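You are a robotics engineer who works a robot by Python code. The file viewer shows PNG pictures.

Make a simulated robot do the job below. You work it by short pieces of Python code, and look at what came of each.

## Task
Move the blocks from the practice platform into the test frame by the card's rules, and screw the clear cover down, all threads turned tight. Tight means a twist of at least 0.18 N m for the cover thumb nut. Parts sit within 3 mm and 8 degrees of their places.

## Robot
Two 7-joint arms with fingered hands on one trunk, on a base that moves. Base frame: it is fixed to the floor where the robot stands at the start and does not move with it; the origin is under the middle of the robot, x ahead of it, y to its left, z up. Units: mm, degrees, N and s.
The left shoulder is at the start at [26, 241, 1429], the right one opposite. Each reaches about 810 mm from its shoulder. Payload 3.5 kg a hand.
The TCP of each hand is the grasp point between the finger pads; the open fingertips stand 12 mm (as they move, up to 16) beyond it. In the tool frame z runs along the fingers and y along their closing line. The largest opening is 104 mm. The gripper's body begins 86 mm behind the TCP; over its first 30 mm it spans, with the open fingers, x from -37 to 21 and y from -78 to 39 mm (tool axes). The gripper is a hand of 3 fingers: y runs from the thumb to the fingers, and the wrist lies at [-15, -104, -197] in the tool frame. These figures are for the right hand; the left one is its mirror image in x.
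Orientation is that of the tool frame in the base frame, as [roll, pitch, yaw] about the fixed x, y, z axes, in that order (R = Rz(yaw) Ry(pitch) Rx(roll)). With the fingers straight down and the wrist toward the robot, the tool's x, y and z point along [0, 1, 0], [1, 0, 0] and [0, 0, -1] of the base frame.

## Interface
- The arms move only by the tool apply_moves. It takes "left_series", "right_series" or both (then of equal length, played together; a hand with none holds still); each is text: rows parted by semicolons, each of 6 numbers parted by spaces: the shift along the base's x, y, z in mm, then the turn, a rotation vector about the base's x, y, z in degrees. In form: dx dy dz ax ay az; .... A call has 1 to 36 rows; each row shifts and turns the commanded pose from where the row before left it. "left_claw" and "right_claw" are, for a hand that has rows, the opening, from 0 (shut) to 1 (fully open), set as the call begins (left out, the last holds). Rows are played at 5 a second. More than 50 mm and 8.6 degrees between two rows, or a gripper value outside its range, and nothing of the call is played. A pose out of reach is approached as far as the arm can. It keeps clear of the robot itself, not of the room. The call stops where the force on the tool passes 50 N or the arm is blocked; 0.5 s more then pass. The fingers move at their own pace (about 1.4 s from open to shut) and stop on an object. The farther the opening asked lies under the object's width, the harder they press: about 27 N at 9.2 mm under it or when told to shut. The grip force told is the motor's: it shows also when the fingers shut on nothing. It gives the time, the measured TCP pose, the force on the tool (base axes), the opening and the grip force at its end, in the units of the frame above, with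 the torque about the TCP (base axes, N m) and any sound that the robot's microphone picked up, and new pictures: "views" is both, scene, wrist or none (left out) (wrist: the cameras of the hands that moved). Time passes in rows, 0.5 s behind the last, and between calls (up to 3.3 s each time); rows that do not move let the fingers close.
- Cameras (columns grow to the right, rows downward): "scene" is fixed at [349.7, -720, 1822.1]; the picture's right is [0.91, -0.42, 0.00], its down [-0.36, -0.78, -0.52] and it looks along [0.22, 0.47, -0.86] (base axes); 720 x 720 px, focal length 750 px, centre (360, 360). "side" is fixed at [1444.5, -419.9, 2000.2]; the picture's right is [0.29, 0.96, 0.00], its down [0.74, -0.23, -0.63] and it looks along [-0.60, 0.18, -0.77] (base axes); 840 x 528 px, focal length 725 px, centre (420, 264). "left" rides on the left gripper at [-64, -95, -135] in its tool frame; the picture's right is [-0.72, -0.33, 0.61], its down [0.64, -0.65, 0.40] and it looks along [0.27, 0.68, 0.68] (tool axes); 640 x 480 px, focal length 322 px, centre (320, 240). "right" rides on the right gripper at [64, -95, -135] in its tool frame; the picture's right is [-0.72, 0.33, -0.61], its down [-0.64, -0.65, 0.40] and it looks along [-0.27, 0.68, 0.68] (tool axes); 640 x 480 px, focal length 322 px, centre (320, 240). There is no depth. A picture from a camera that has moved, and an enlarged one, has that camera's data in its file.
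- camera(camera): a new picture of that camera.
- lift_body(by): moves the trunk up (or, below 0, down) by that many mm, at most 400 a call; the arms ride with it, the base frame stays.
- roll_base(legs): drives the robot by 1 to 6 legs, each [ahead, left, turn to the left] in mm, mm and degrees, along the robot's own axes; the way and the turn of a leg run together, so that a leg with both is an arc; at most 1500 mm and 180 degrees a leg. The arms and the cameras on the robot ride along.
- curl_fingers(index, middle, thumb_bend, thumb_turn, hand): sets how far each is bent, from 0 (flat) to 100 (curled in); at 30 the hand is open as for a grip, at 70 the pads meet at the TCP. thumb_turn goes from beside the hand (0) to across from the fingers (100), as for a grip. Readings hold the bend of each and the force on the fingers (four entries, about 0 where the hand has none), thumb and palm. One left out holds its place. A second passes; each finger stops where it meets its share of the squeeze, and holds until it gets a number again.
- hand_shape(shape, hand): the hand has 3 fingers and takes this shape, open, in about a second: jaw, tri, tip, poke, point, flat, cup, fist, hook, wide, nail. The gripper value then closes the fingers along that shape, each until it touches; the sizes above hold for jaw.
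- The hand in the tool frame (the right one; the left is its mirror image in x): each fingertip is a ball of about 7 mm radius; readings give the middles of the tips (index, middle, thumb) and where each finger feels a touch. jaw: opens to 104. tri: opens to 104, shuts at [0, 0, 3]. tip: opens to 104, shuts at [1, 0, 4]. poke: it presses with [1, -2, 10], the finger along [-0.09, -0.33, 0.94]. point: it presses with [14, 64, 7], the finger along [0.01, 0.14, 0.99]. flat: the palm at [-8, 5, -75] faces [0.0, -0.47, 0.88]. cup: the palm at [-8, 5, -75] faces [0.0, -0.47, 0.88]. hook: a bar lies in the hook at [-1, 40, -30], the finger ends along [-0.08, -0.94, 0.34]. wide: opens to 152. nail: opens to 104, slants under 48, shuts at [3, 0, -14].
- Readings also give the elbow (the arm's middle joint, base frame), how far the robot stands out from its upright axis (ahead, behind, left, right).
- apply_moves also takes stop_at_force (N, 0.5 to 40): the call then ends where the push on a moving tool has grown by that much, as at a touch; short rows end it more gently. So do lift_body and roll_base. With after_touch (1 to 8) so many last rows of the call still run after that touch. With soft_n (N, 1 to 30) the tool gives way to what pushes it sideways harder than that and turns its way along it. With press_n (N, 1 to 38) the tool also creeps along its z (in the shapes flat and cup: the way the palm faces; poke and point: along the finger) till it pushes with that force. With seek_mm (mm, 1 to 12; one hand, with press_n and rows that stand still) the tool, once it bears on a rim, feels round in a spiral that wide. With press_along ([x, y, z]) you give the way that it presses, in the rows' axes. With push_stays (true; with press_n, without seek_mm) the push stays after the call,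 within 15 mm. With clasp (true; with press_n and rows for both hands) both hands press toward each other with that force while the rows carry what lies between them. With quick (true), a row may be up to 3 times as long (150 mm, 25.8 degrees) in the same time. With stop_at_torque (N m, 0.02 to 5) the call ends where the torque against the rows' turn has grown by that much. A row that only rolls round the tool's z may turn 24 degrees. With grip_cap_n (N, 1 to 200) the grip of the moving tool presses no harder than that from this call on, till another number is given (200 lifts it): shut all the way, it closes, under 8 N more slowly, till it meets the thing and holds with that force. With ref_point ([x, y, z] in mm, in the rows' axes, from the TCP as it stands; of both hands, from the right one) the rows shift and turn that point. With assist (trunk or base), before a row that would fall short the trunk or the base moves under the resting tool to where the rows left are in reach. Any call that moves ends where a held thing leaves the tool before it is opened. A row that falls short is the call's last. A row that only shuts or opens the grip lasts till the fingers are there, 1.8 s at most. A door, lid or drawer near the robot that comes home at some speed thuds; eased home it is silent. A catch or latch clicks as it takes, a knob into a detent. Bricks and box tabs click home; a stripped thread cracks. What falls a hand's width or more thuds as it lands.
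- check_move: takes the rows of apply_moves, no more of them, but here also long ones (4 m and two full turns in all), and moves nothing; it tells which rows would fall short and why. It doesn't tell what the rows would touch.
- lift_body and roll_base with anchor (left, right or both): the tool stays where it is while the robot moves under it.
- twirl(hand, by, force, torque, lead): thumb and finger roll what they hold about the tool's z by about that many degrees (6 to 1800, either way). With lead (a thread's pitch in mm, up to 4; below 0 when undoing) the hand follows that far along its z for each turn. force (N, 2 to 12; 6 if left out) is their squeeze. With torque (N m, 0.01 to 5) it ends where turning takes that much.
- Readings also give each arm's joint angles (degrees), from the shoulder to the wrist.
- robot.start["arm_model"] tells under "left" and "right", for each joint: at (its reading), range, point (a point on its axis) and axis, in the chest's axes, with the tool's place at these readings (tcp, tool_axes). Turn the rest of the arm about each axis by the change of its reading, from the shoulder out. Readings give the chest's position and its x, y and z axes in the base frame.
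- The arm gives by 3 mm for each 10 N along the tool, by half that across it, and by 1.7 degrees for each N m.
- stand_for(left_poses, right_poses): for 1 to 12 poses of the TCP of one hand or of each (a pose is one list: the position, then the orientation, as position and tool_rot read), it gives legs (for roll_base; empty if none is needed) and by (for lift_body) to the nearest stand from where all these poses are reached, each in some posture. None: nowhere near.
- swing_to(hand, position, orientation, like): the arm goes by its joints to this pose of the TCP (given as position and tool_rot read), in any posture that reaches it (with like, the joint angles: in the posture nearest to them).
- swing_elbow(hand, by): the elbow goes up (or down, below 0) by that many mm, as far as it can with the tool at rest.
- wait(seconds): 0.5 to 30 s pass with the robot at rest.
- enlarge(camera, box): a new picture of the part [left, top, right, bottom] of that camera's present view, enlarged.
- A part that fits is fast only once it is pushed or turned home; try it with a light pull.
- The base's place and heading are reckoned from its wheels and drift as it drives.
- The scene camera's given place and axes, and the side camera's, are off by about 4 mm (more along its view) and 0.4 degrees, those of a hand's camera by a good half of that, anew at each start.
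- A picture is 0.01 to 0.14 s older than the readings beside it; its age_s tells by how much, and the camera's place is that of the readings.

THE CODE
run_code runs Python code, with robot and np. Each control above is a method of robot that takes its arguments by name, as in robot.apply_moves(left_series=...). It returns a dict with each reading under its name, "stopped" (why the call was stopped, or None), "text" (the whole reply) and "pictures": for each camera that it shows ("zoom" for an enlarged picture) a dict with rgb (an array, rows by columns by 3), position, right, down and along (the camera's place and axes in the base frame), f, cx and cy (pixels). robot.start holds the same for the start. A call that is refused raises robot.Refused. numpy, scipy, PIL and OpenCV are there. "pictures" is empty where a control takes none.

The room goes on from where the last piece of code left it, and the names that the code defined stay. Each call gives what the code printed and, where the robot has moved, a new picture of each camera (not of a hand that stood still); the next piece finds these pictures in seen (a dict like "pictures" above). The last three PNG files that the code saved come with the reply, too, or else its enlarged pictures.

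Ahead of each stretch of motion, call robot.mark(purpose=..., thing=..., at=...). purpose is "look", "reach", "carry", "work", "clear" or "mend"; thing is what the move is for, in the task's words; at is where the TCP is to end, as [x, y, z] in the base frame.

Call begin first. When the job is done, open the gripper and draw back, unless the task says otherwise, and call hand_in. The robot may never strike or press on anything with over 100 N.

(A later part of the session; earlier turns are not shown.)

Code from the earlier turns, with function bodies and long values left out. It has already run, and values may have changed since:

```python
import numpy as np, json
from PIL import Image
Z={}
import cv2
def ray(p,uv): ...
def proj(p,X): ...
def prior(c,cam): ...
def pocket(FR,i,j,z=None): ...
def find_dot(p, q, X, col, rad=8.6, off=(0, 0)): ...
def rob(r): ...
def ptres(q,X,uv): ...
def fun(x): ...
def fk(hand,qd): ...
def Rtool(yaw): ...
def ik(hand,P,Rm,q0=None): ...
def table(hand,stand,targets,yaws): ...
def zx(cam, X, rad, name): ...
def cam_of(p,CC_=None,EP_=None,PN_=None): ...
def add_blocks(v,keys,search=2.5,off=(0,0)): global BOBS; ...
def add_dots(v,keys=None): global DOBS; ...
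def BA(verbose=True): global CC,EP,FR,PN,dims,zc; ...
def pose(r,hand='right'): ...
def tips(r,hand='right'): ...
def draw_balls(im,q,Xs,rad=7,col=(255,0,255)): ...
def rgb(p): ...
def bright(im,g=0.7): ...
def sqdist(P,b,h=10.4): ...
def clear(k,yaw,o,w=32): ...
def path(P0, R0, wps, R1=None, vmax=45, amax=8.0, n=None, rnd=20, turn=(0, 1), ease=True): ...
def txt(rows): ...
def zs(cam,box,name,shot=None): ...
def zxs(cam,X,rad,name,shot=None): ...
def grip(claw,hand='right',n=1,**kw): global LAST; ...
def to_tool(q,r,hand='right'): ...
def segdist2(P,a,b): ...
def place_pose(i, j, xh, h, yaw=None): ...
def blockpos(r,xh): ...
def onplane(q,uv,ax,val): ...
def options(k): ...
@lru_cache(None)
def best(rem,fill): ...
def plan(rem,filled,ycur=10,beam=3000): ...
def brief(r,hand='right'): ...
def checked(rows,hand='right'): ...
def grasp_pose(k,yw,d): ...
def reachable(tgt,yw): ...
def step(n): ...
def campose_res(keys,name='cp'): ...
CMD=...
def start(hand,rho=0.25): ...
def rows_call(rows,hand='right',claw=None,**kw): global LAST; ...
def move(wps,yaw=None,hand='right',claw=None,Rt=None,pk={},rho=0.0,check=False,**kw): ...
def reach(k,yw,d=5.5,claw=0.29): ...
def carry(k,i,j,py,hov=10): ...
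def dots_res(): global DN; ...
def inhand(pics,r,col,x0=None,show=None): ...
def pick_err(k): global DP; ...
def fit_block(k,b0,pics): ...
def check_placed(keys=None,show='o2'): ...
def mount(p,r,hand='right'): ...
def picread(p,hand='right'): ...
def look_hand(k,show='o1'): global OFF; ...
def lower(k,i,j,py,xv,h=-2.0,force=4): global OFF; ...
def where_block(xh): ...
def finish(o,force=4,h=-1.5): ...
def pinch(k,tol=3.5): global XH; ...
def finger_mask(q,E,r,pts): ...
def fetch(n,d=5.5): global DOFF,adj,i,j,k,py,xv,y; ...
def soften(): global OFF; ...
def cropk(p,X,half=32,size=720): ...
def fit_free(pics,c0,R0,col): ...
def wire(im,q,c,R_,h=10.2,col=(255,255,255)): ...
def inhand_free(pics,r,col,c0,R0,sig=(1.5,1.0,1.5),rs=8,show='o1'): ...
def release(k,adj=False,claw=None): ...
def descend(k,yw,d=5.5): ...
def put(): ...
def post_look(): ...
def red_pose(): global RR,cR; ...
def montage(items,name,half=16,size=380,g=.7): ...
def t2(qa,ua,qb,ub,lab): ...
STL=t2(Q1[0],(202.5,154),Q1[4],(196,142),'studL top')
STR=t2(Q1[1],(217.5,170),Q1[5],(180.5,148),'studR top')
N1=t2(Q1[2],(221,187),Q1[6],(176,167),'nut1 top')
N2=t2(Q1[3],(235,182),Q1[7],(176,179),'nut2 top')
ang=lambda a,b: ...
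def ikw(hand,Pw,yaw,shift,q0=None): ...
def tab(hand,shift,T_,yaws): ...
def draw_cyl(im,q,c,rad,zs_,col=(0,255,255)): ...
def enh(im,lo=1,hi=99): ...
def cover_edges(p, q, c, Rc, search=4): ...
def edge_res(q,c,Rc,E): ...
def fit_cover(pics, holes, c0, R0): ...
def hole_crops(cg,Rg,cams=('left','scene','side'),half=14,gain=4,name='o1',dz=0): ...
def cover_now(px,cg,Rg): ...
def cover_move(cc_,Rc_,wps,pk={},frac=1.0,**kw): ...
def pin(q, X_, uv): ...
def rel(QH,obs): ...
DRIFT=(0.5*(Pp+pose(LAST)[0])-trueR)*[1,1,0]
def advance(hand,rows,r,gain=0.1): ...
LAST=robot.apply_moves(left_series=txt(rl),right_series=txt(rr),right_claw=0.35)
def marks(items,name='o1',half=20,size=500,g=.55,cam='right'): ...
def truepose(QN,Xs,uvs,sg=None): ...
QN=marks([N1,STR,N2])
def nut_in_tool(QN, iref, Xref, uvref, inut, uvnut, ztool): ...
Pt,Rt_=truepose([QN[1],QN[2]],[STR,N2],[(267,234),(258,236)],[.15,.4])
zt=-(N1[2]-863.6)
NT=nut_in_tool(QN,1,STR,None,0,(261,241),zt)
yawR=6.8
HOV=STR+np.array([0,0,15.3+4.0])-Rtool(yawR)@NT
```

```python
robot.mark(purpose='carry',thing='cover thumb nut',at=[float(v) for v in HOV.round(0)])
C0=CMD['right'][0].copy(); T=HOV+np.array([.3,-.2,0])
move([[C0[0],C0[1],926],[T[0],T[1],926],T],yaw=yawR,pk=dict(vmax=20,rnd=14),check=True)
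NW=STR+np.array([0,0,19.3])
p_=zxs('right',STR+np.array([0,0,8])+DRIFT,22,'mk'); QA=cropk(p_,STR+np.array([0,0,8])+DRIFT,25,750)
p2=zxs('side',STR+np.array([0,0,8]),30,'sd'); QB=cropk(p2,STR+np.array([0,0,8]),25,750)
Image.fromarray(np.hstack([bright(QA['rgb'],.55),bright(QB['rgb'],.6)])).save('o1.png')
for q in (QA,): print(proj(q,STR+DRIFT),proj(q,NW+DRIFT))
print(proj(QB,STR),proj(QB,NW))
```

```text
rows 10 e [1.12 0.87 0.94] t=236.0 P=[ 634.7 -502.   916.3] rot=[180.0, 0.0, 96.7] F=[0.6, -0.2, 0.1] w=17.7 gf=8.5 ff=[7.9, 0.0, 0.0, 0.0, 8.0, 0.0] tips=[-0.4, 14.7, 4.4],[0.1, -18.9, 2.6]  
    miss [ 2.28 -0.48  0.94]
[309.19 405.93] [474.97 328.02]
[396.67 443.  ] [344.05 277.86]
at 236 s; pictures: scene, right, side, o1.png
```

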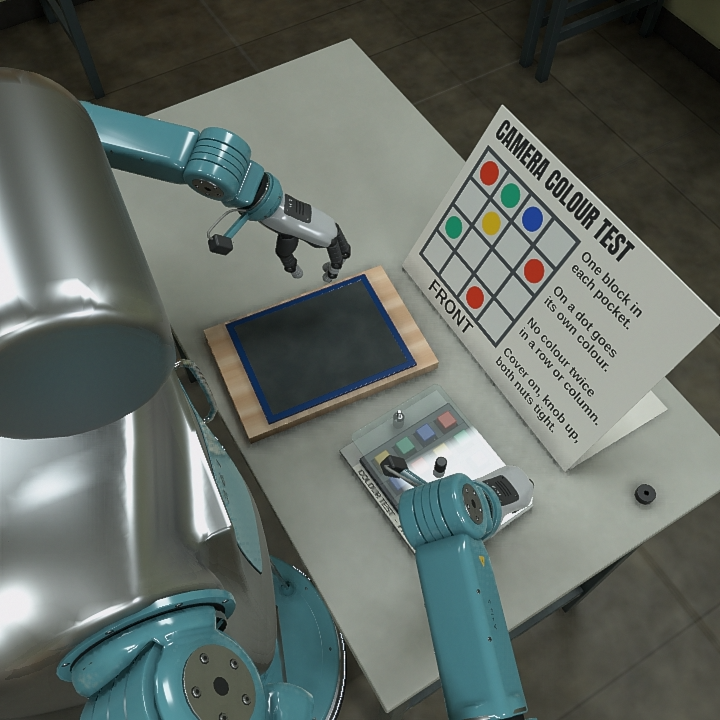

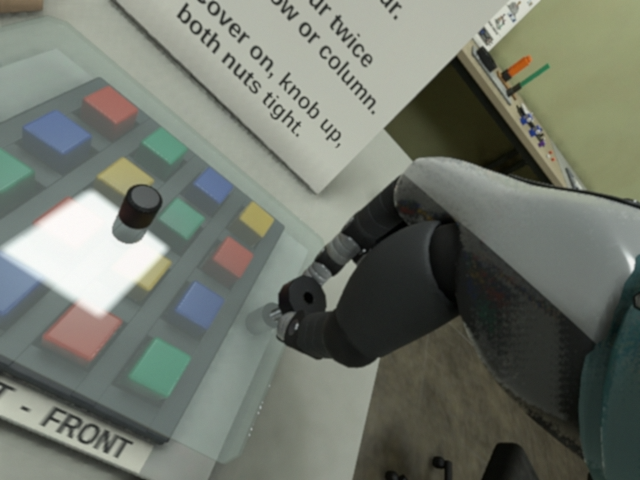

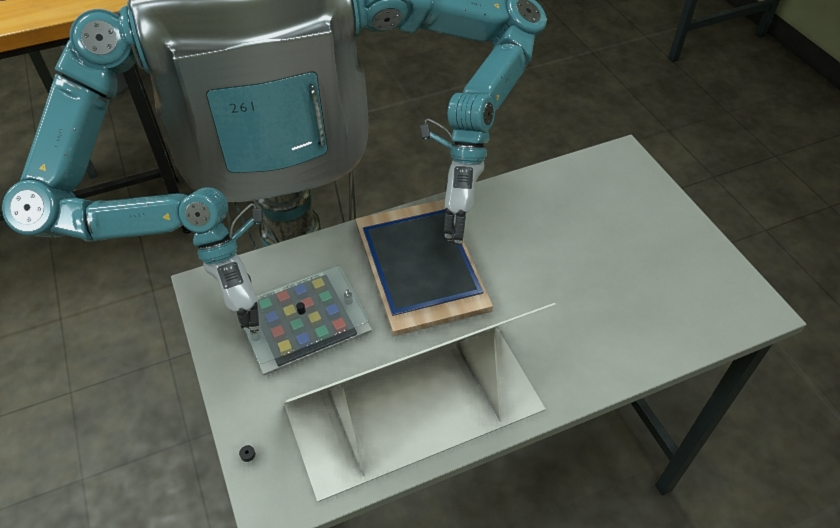

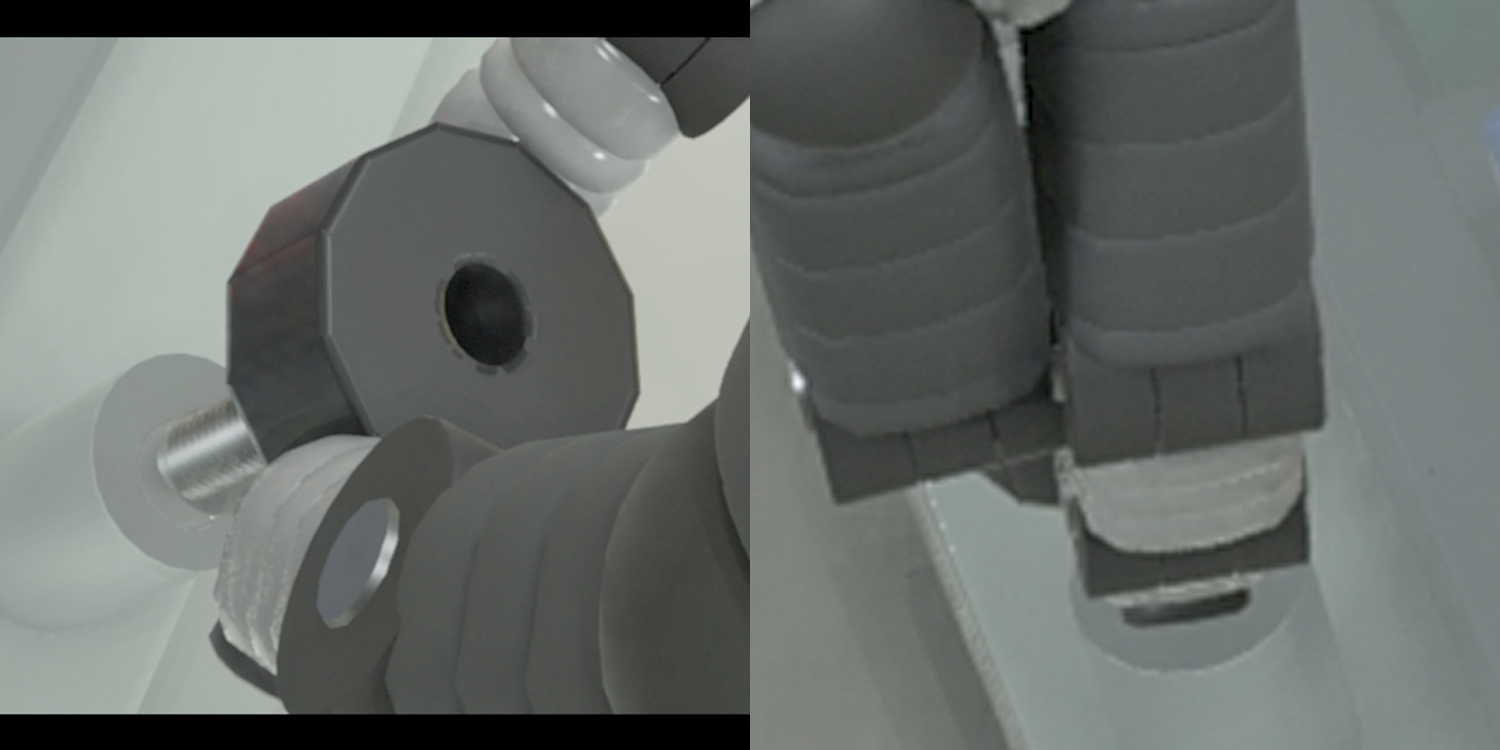

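```python
pl=robot.camera(camera='left')['pictures']['left']; Image.fromarray(rgb(pl)).save('o2.png')
try:
    ql=cam_of(pl); print(proj(ql,STR+DRIFT),proj(ql,STL+DRIFT))
except Exception as e: print(e)
im=bright(QA['rgb'],.55).copy()
def circ(im,q,C,r,col,n=72):
    a=np.linspace(0,2*np.pi,n); 
    for t in a:
        u=proj(q,C+r*np.array([np.cos(t),np.sin(t),0])); cv2.circle(im,(int(round(u[0]-.5)),int(round(u[1]-.5))),1,col,-1)
PT=np.r_[STR[:2],881.8]
circ(im,QA,PT+DRIFT,8,(255,0,0)); circ(im,QA,np.r_[STR[:2],885.9]+DRIFT,3,(0,255,0)); circ(im,QA,STR+DRIFT,3,(0,255,0))
Pp,Rp=pose(picread(p_)); circ(im,QA,Pp+Rp@NT,3.3,(255,255,0))
Image.fromarray(im).resize((1500,1500),Image.BICUBIC).crop((0,400,1300,1400)).save('o1.png')
print(Pp)
```

```text
'cam'
[ 634.27 -502.6   915.61]
at 236 s; pictures: o2.png, o1.png
```

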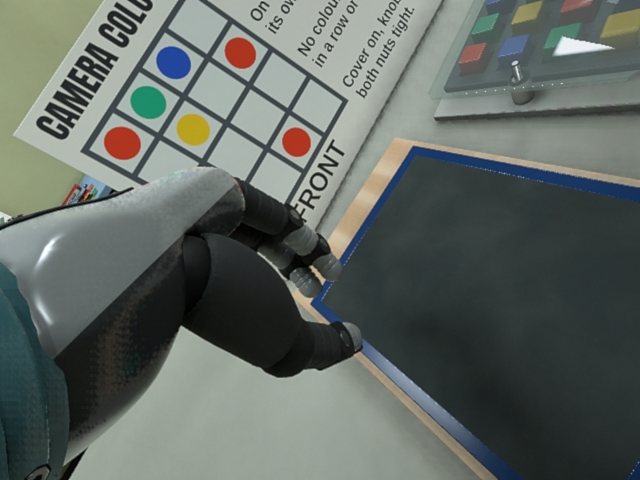

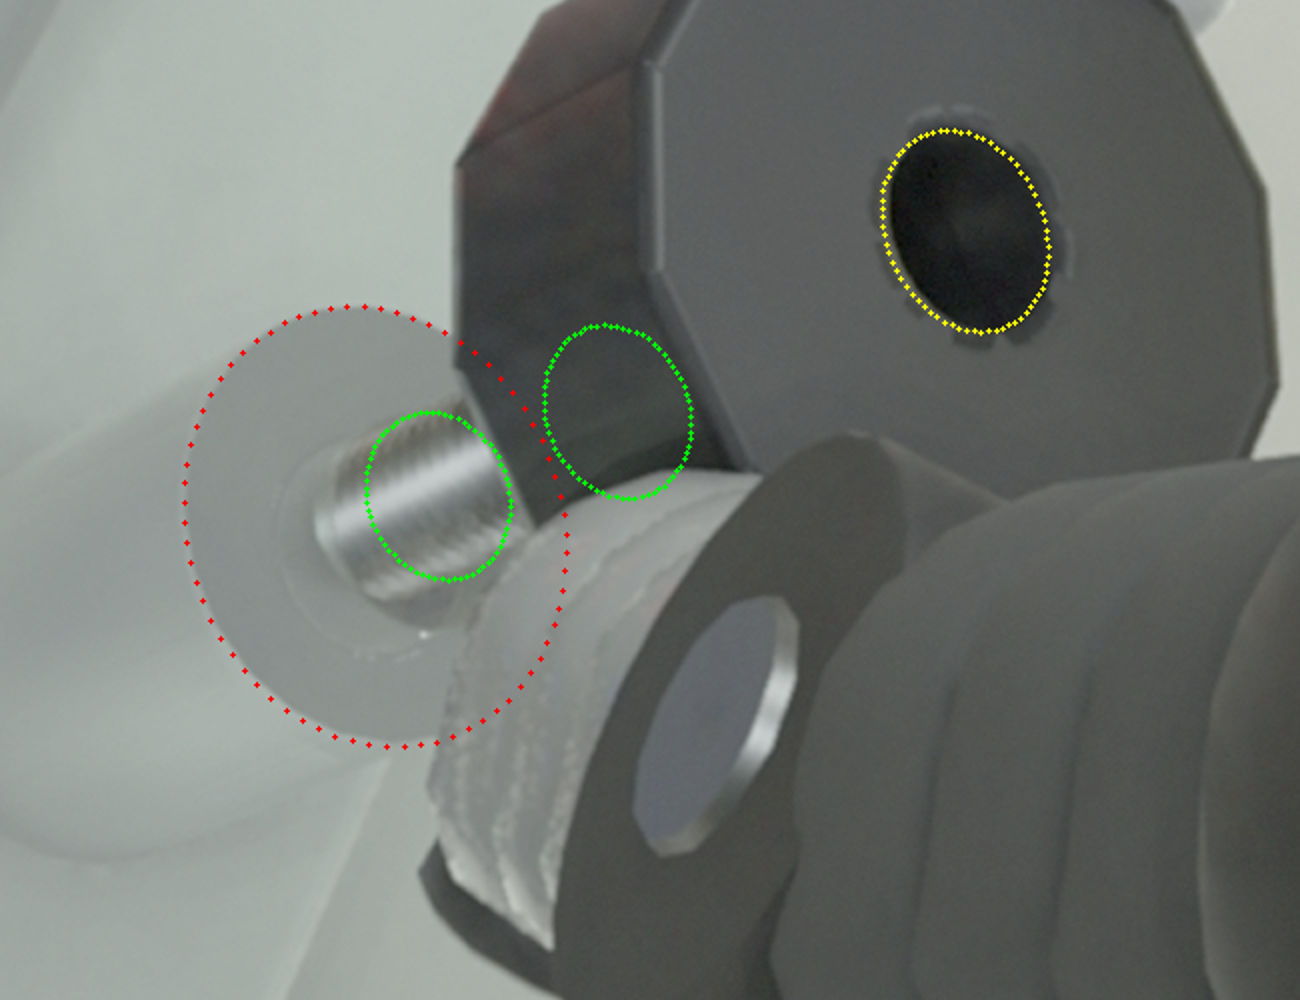

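```python
robot.mark(purpose='carry',thing='cover thumb nut',at=[632,-501,908])
rows=[[-.8,-.05,-1.5,0,0,0]]+[[0,0,-1,0,0,0]]*7
rows_call(rows,stop_at_force=2.5)
print(LAST['stopped'])
def nutview(ST,name='o1',hand='right',dz=0):
    global QA,p_,Pp,Rp
    X_=ST+np.array([0,0,2+dz])+DRIFT
    p_=zxs(hand,X_,24,'mk'); QA=cropk(p_,X_,25,1100)
    im=bright(QA['rgb'],.55).copy()
    circ(im,QA,np.r_[ST[:2],881.8]+DRIFT,8,(255,0,0)); circ(im,QA,ST+DRIFT,3,(0,255,0))
    Pp,Rp=pose(picread(p_,hand),hand); circ(im,QA,Pp+Rp@NT,3.3,(255,255,0))
    Image.fromarray(im).save(name+'.png'); print('pic pose',Pp-DRIFT,'nut top',Pp-DRIFT+Rp@NT,'stud',ST)
nutview(STR)
```

```text
e [ 0.41  1.83 -0.26] t=238.0 P=[ 633.3 -501.   906.7] rot=[179.9, 0.0, 96.7] F=[0.2, -0.1, 0.5] w=17.7 gf=8.0 ff=[8.0, 0.0, 0.0, 0.0, 8.0, 0.0] tips=[-0.4, 14.7, 4.4],[0.1, -18.9, 2.6]  
None
pic pose [ 633.86 -501.34  907.28] nut top [ 631.73 -501.32  908.8 ] stud [ 629.99 -501.29  897.59]
at 238 s; pictures: scene, right, side, o1.png
```

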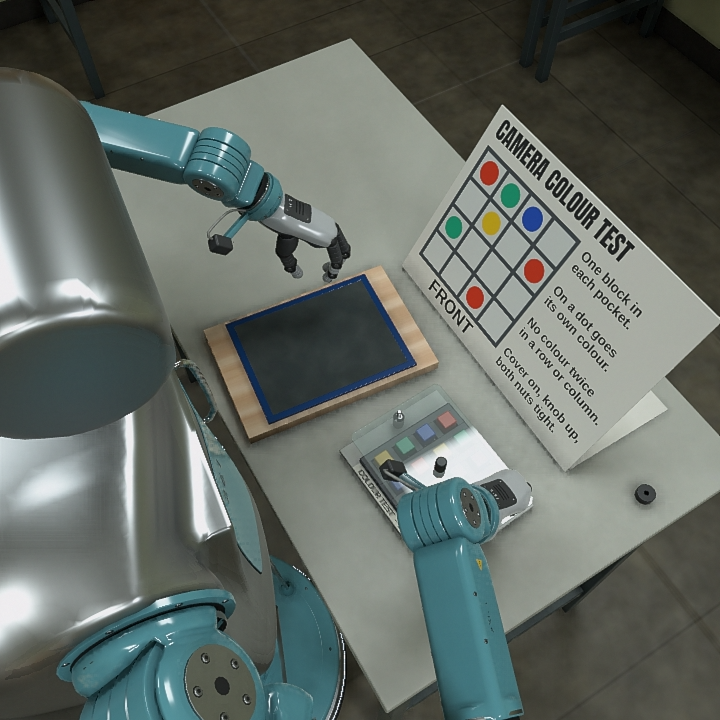

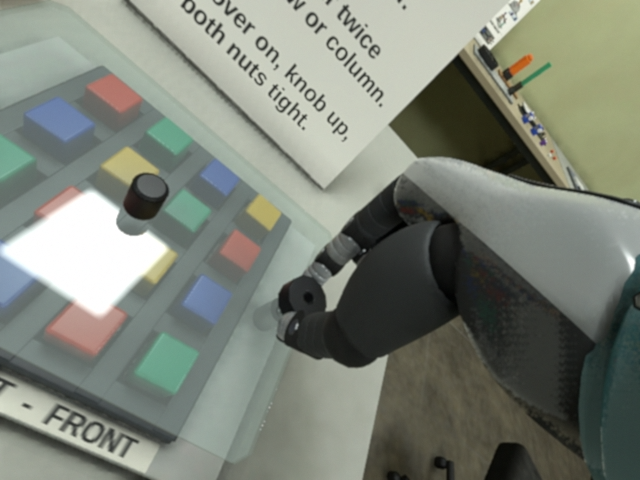

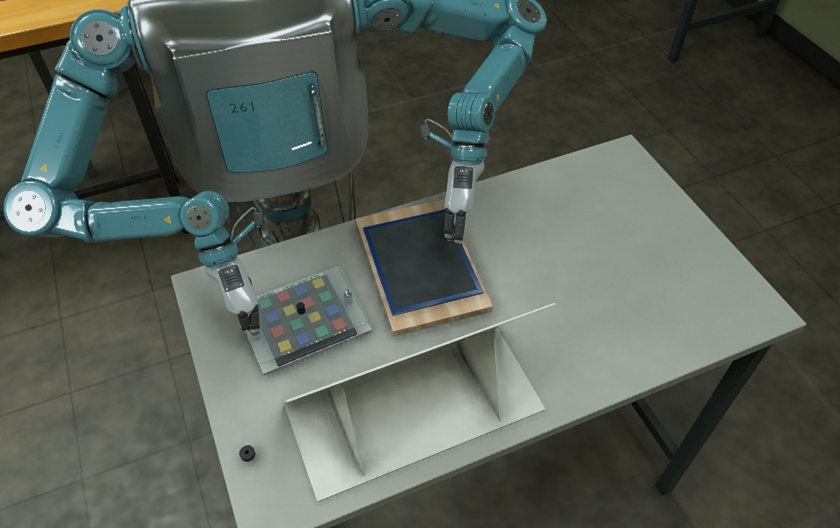

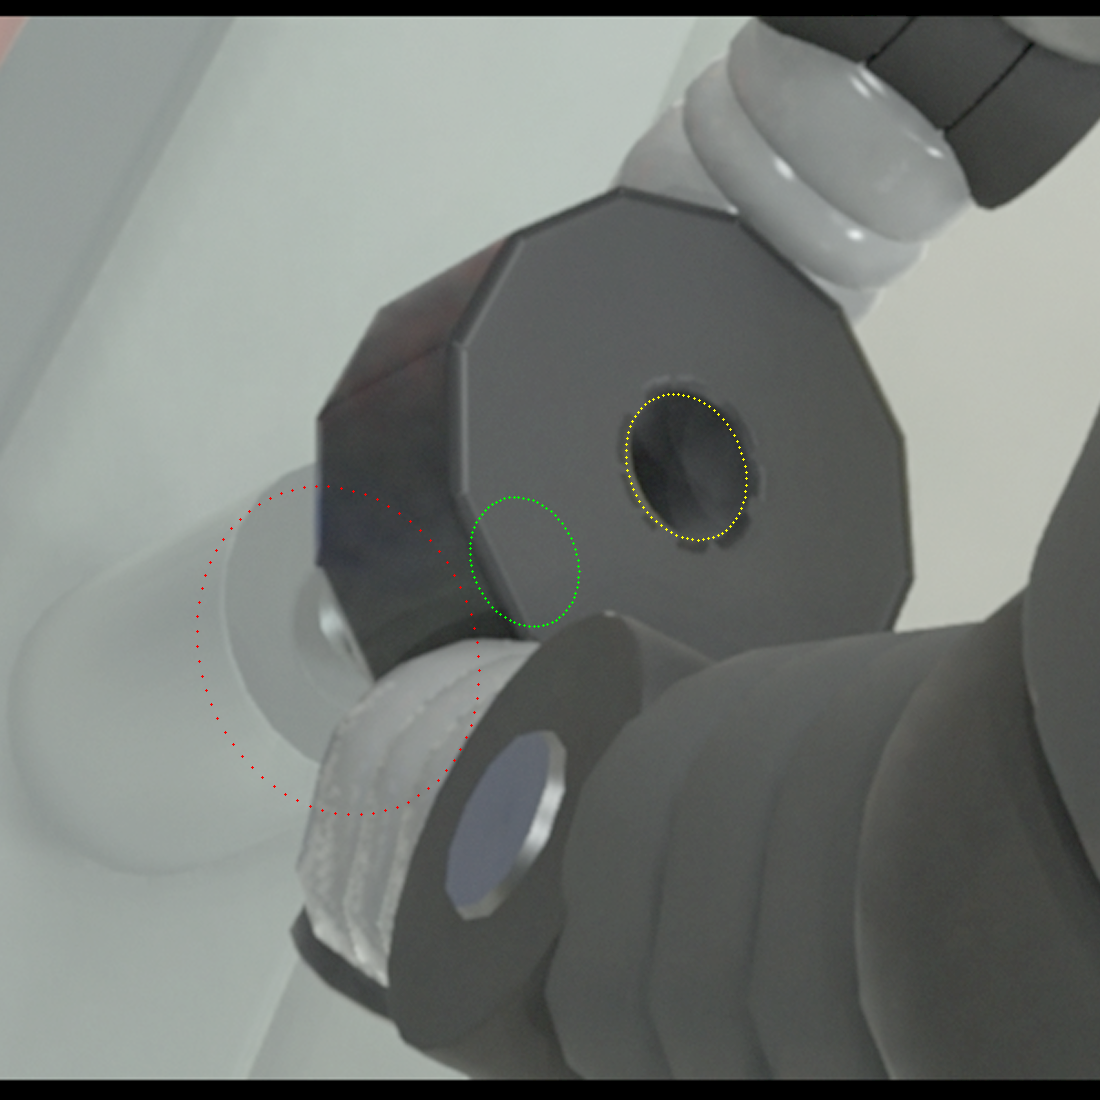

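```python
rows=[[0,0,-.8,0,0,0]]*9
rows_call(rows,stop_at_force=2.5)
print(LAST['stopped'])
nutview(STR)
```

```text
e [1.17 0.45 0.  ] t=240.4 P=[ 634.1 -502.2  902. ] rot=[179.9, 0.0, 96.7] F=[1.5, -0.2, 0.2] w=17.5 gf=7.9 ff=[8.4, 0.0, 0.1, 0.0, 7.6, 0.1] tips=[0.4, 16.2, 3.3],[0.2, -17.4, 2.5] stopped in row 9 (right hand): the force on the tool changed by as much as was asked; the  
stopped in row 9 (right hand): the force on the tool changed by as much as was asked; the commanded pose now lies on the row's line, as far along as the tool got
pic pose [ 632.14 -501.8   901.83] nut top [ 630.   -501.77  903.36] stud [ 629.99 -501.29  897.59]
at 240 s; pictures: scene, right, side, o1.png
```

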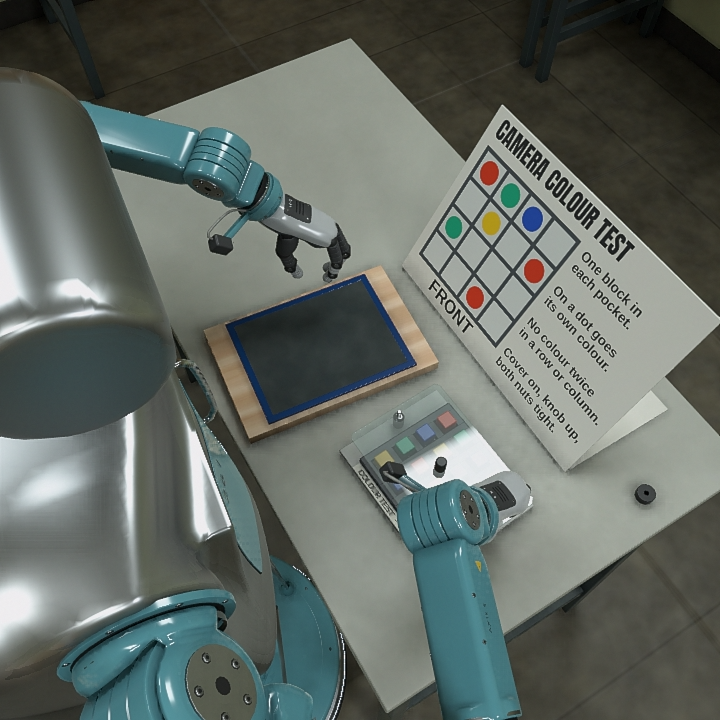

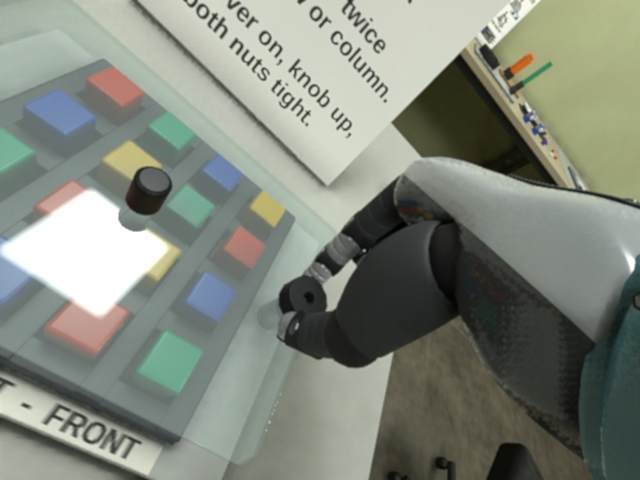

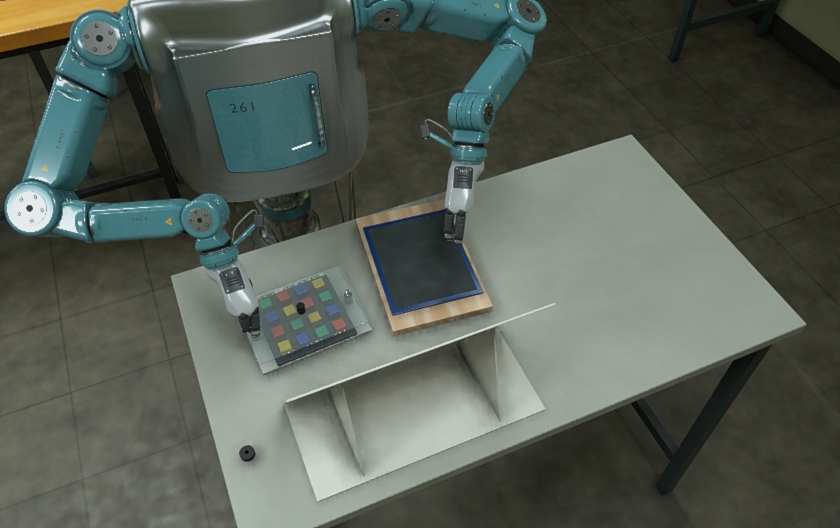

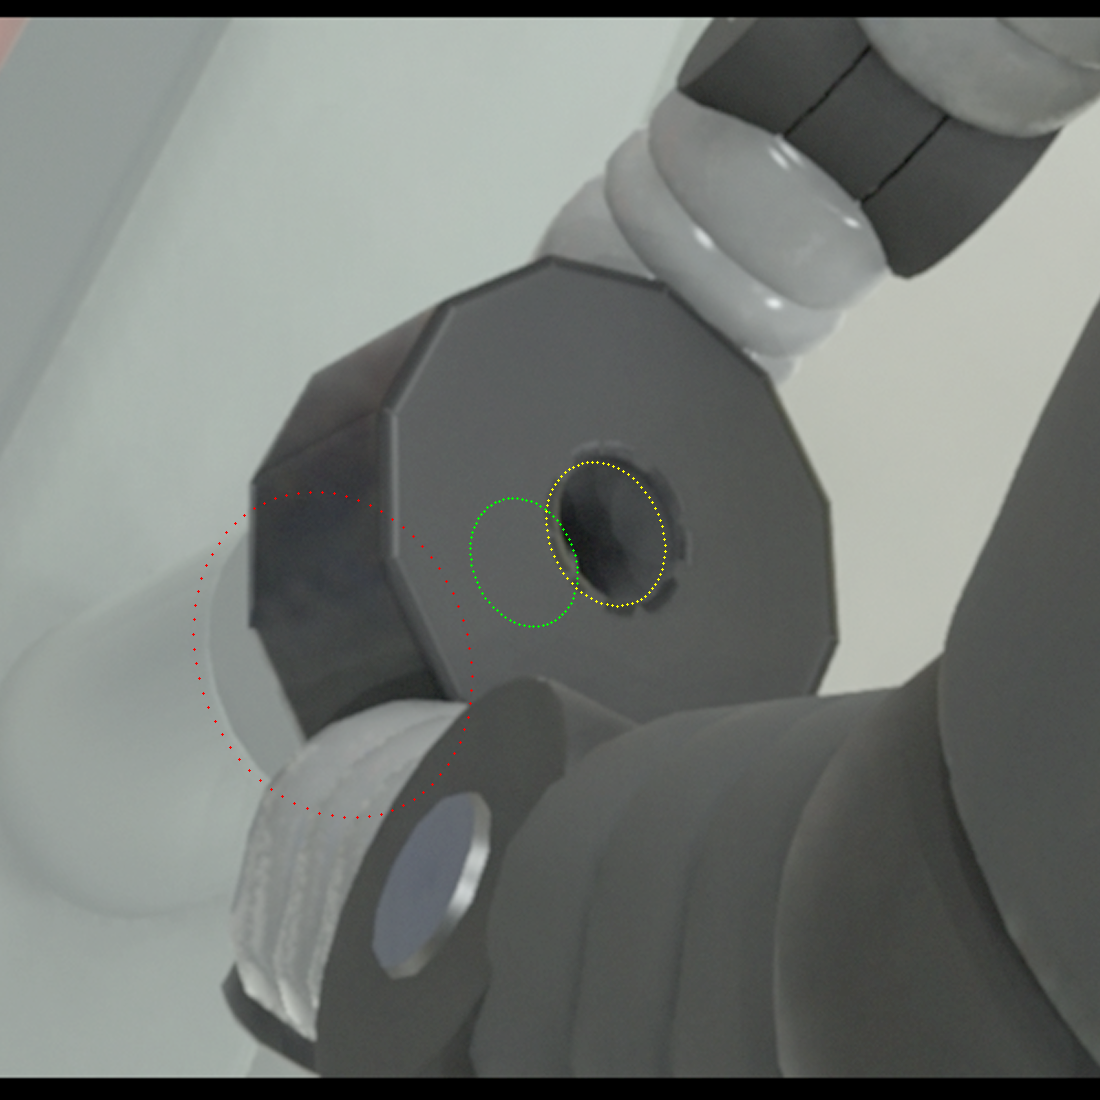

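```python
robot.mark(purpose='work',thing='cover thumb nut',at=[633,-502,900])
LAST=robot.twirl(hand='right',by=1260,lead=1.0,torque=0.08)
print(LAST['text'])
nutview(STR)
```

```text
time: 305.5
left_position: [569.2, -91.7, 965.7]
left_tool_rot: [179.7, 0.1, 67.8]
left_force: [-0.3, 0.4, 1.0]
left_mean force: [-0.01, -0.08, -0.24]
left_ft_torque: [-0.01, 0.0, 0.01]
left_gripper_width: 25.8
left_finger_force: 0.1
left_shape: tri
left_bend: [59.0, 60.0, 60.0, 100.0]
left_finger forces: [0.0, 0.0, 0.0, 0.1, 0.0, 0.0]
left_fingertips: [[-9.5, 20.5, 4.0], [8.8, 21.2, 4.3], [0.1, -21.8, 2.7]]
left_joint angles: [-14.0, 68.9, -2.0, 136.6, 46.1, -56.3, 25.6]
left_elbow: [258.7, 135.6, 1172.1]
right_position: [633.6, -503.5, 899.1]
right_tool_rot: [179.8, -0.3, -112.1]
right_force: [0.1, 0.3, 0.2]
right_mean force: [0.13, -0.29, 0.71]
right_ft_torque: [0.01, 0.01, 0.01]
right_gripper_width: 29.1
right_finger_force: 0.0
right_shape: tip
right_bend: [58.0, 100.0, 60.0, 100.0]
right_finger forces: [0.6, 0.0, 0.0, 0.1, 0.0, 0.0]
right_fingertips: [[0.7, 22.5, 3.9], [-7.8, -2.9, -57.9], [-2.1, -21.1, 4.0]]
right_touch: [[4.2, 24.7, 12.3], -, -]
right_joint angles: [68.6, 20.3, -83.3, 65.9, 103.1, -93.4, -114.0]
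right_elbow: [530.1, -706.9, 1163.9]
trunk travel left (down, up): [-381.0, 373.0]
robot x, y, heading: [220.7, -386.0, -0.1]
stands out: [579.0, 240.0, 598.0, 388.0]
chest position: [246.1, -385.3, 1287.4]
chest axes: [[0.9974, -0.0003, -0.072], [0.0003, 1.0, 0.0], [0.072, 0.0, 0.9974]]
fingers rolled: 933.0
strokes: 23
stopped: the twist at the wrist rose to the torque asked for
pic pose [ 631.89 -502.13  898.04] nut top [ 633.75 -503.16  899.57] stud [ 629.99 -501.29  897.59]
at 306 s; pictures: scene, right, side, o1.png
```

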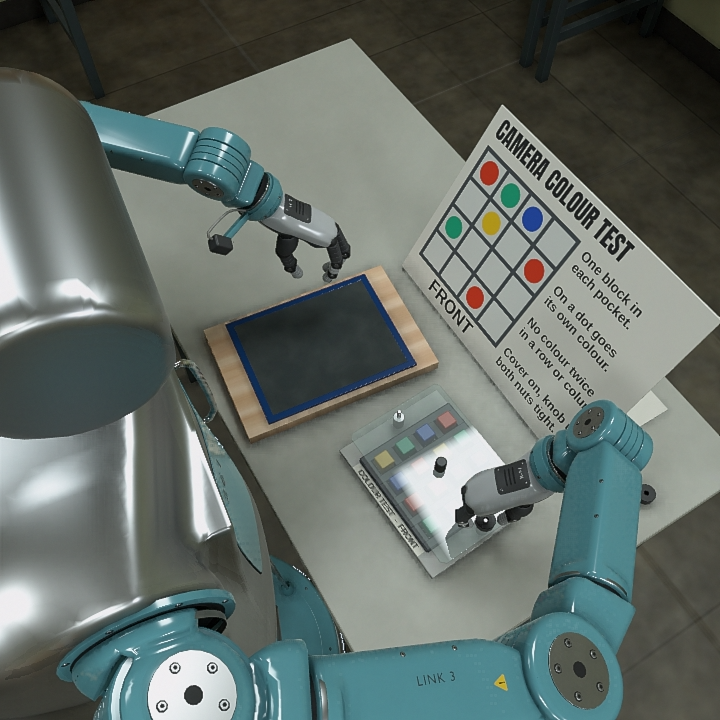

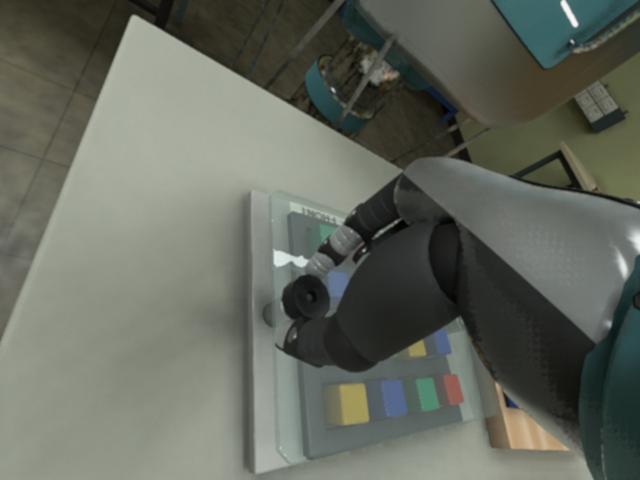

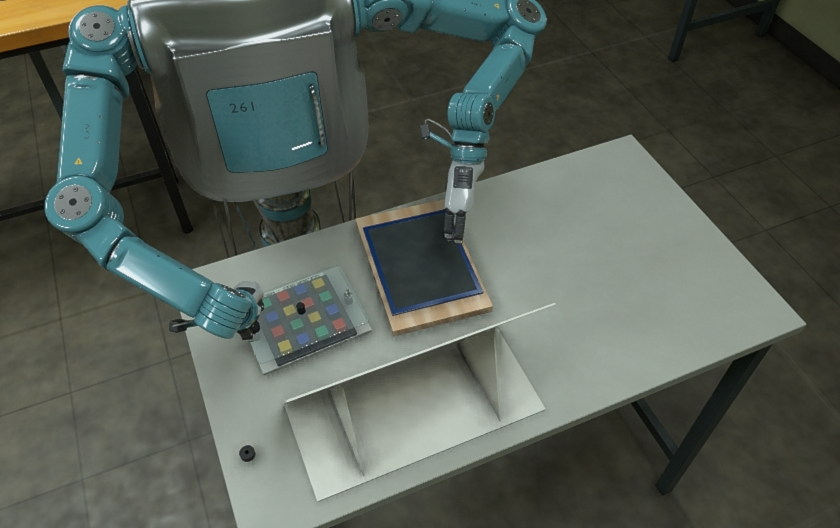

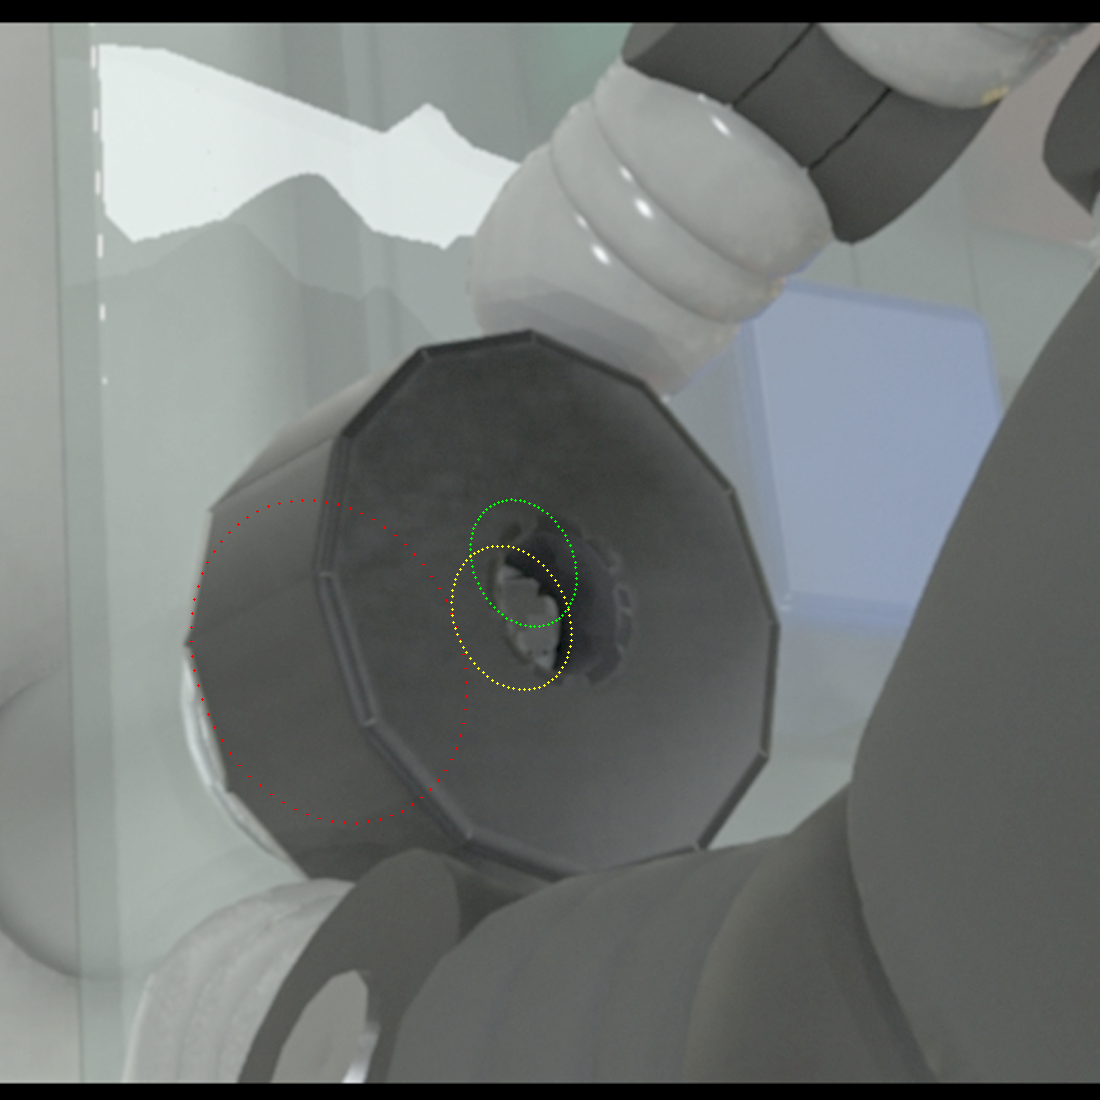

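```python
NS=np.r_[STR[:2],901.2]
out=[];QQ=[]
for cam in('scene','side'):
    p=zxs(cam,NS,24,'nn'); q=cropk(p,NS,25,700); QQ.append(q); im=bright(q['rgb'],.55).copy(); circ(im,q,NS,3.3,(255,255,0),24); circ(im,q,NS,12.7,(255,0,0),36); out.append(im)
Image.fromarray(np.hstack(out)).save('o1.png')
out=[]
for cam in('scene','side'):
    p=zxs(cam,STL,24,'nn'); q=cropk(p,STL,25,700); im=bright(q['rgb'],.7).copy(); circ(im,q,STL,2,(255,0,0),24); out.append(im)
Image.fromarray(np.hstack(out)).save('o2.png')
for s in(+1,-1):
    r=robot.check_move(right_series='; '.join([f'0 0 0 0 0 {-20*s}']*9)); print(s,r['text'][:700])
```

```text
1 every row is in reach
right fingertips at the last pose, as now bent (base frame): [[655.0, -511.0, 894.0], [627.0, -510.0, 956.0], [612.0, -497.0, 895.0]]
-1 right hand would fall short: row 5, 6, 7, 8, 9 (row 5: joint 7 at its end (1 is at the shoulder); short by 1.0 mm and 14.0 degrees; another posture of the arm reaches the last pose; with assist the robot looks for a place from which the rows are in reach)
right fingertips at the last pose, as now bent (base frame): [[655.0, -511.0, 894.0], [627.0, -510.0, 956.0], [612.0, -497.0, 895.0]]
at 306 s; pictures: scene, side, o1.png, o2.png
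```

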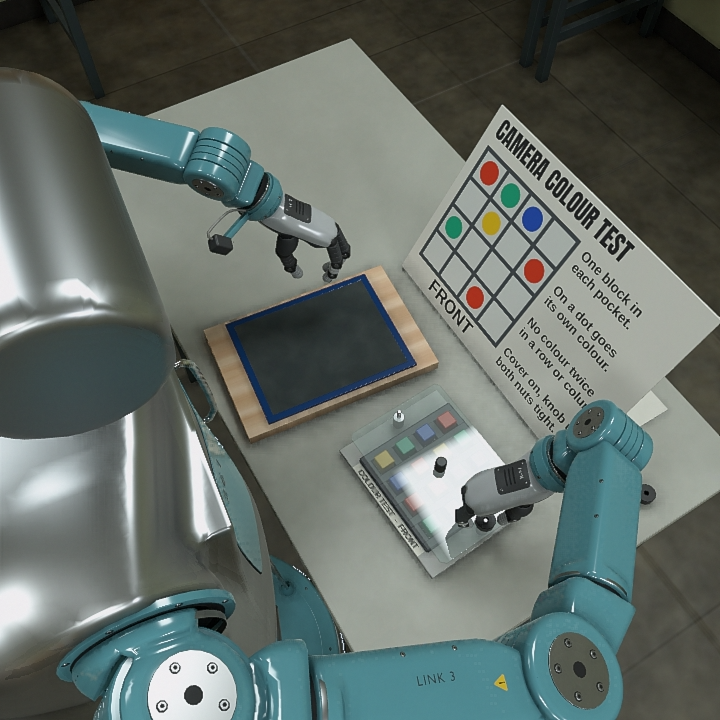

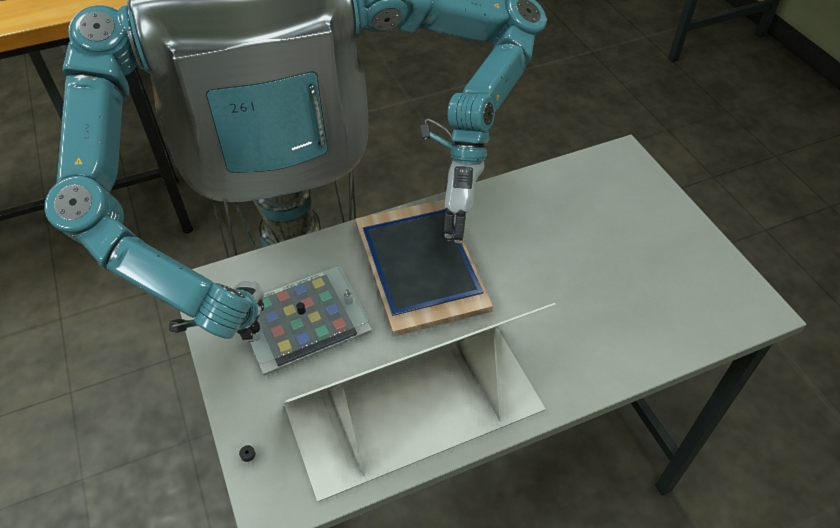

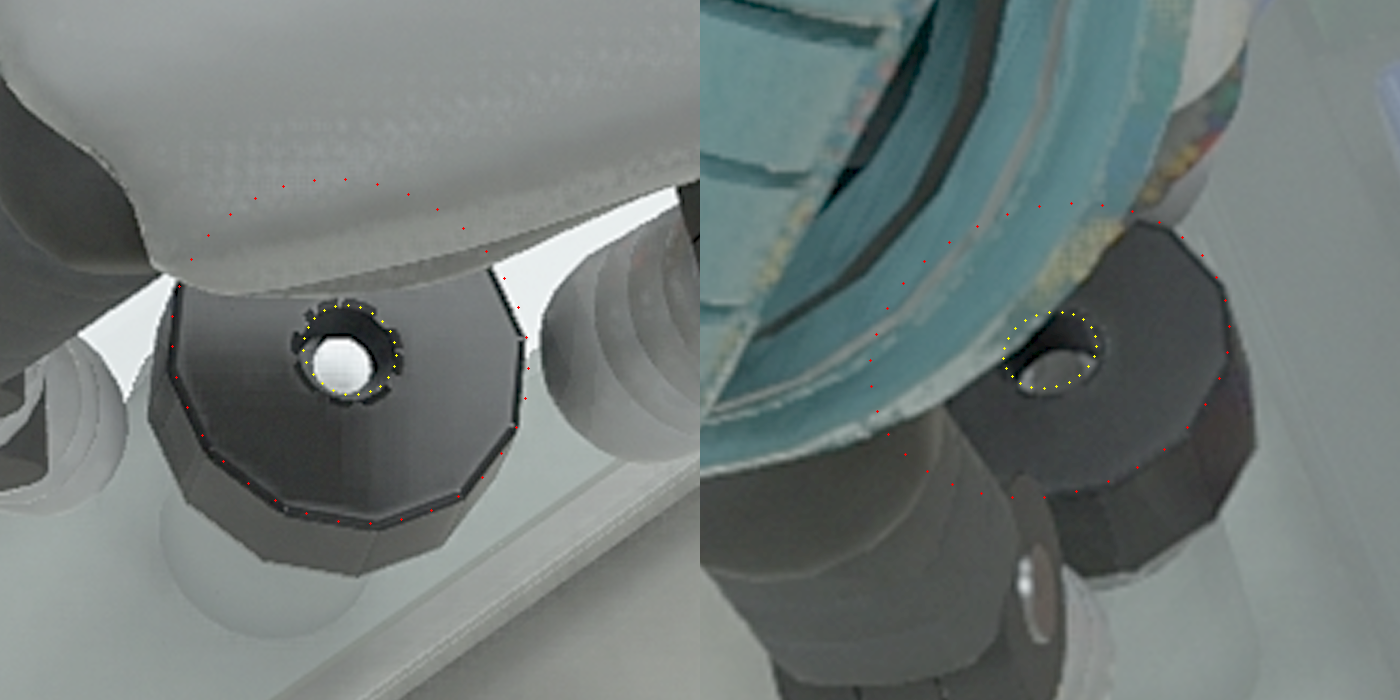

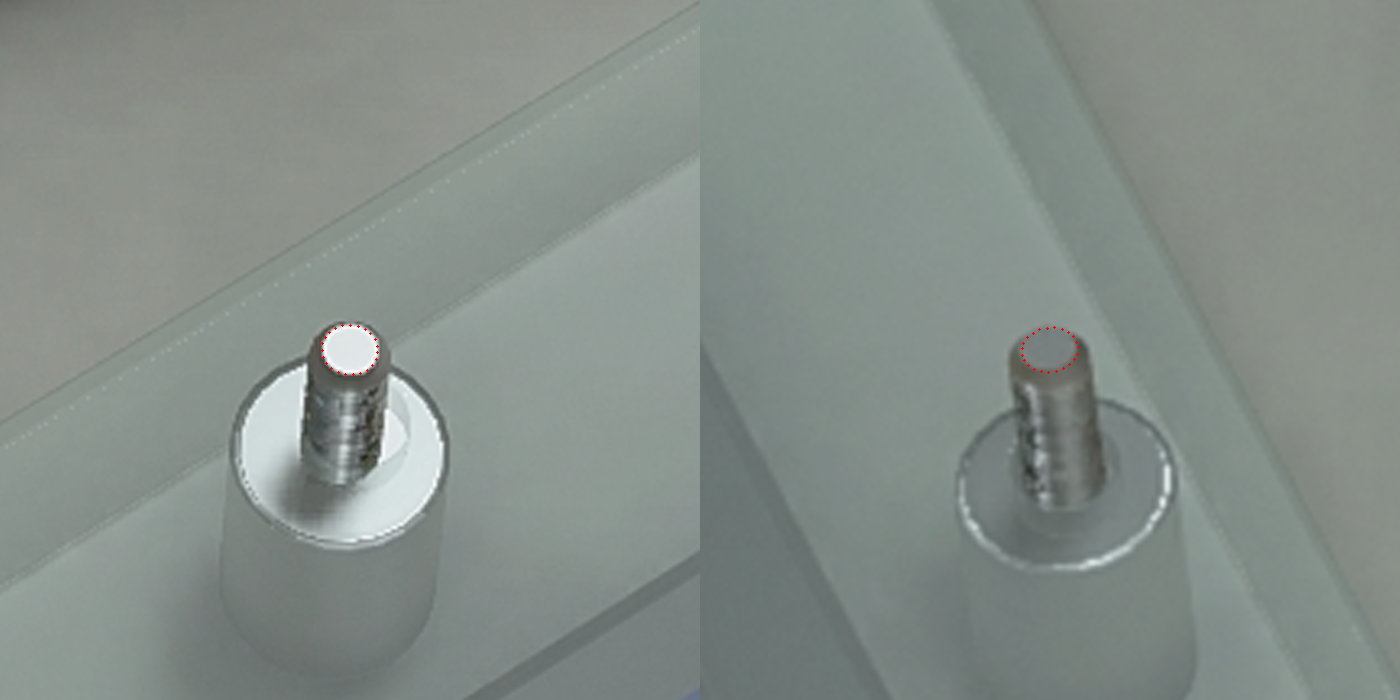

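```python
P,R_=pose(LAST); CMD['right']=[P-DRIFT,R_]
robot.mark(purpose='work',thing='cover thumb nut',at=[633,-503,900])
rows_call([[0,0,1.5,0,0,0]])
grip(0.0,grip_cap_n=20)
print(LAST['right_ft_torque'],LAST['right_touch'])
T0=LAST['right_ft_torque']
rows_call([[0,0,0,0,0,-2]]*25,stop_at_torque=0.23)
print(LAST['text'])
```

```text
e [-2.4 -0.2 -1.4] t=306.2 P=[ 631.2 -503.7  899.2] rot=[179.9, -0.3, -112.1] F=[0.4, -0.1, 0.6] w=29.5 gf=0.0 ff=[0.1, 0.0, 0.1, 0.1, 0.0, 0.0] tips=[-0.8, 22.2, 4.3],[-0.7, -22.5, 2.8]  
t=307.1 P=[ 631.2 -503.4  898.7] rot=[179.9, -0.3, -112.1] F=[1.1, 1.6, -0.3] w=20.7 gf=20.3 ff=[13.9, 0.0, 0.0, 0.0, 14.5, 0.1] tips=[2.3, 15.5, 4.1],[0.2, -16.8, 2.2]  
[0.02, 0.03, -0.01] [[0.9, 11.5, 3.5], None, [1.3, -11.8, 2.3]]
e [0. 0. 0.] t=310.9 P=[ 629.7 -504.5  901.1] rot=[179.7, -0.8, -131.3] F=[-1.1, -2.5, 0.6] w=5.7 gf=19.8 ff=[0.0, 0.0, 0.0, 0.1, 0.0, 0.1] tips=[1.7, 8.0, 3.3],[5.6, 0.4, 0.9] stopped in row 11 (right hand): the held thing left the tool; the commanded pose is now th 
time: 310.9
left_position: [569.2, -91.8, 965.7]
left_tool_rot: [179.7, 0.1, 67.8]
left_force: [-0.8, 0.1, -0.2]
left_ft_torque: [0.02, 0.02, 0.02]
left_gripper_width: 25.8
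left_finger_force: 0.1
left_shape: tri
left_bend: [59.0, 60.0, 60.0, 100.0]
left_finger forces: [0.0, 0.1, 0.1, 0.1, 0.1, 0.0]
left_fingertips: [[-9.5, 20.5, 4.0], [8.8, 21.2, 4.3], [0.1, -21.8, 2.7]]
left_joint angles: [-14.0, 68.9, -2.0, 136.6, 46.0, -56.3, 25.6]
left_elbow: [258.7, 135.6, 1172.1]
right_position: [629.7, -504.5, 901.1]
right_tool_rot: [179.7, -0.8, -131.3]
right_force: [-1.1, -2.5, 0.6]
right_ft_torque: [-0.02, 0.06, -0.01]
right_gripper_width: 5.7
right_finger_force: 19.8
right_shape: tip
right_bend: [70.0, 94.0, 73.0, 100.0]
right_finger forces: [0.0, 0.0, 0.0, 0.1, 0.0, 0.1]
right_fingertips: [[1.7, 8.0, 3.3], [-8.7, -4.0, -49.4], [5.6, 0.4, 0.9]]
right_joint angles: [65.4, 27.3, -79.1, 74.1, 103.6, -84.5, -97.1]
right_elbow: [514.7, -741.9, 1156.2]
right joints allow a turn about the tool's z of: [180.0, -100.0]
trunk travel left (down, up): [-381.0, 373.0]
robot x, y, heading: [220.8, -386.0, -0.1]
stands out: [562.0, 240.0, 598.0, 425.0]
chest position: [246.2, -385.4, 1287.4]
chest axes: [[0.9974, -0.0003, -0.072], [0.0003, 1.0, 0.0001], [0.072, -0.0002, 0.9974]]
stopped in row 11 (right hand): the held thing left the tool; the commanded pose is now the measured one
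at 311 s; pictures: scene, right, side
```

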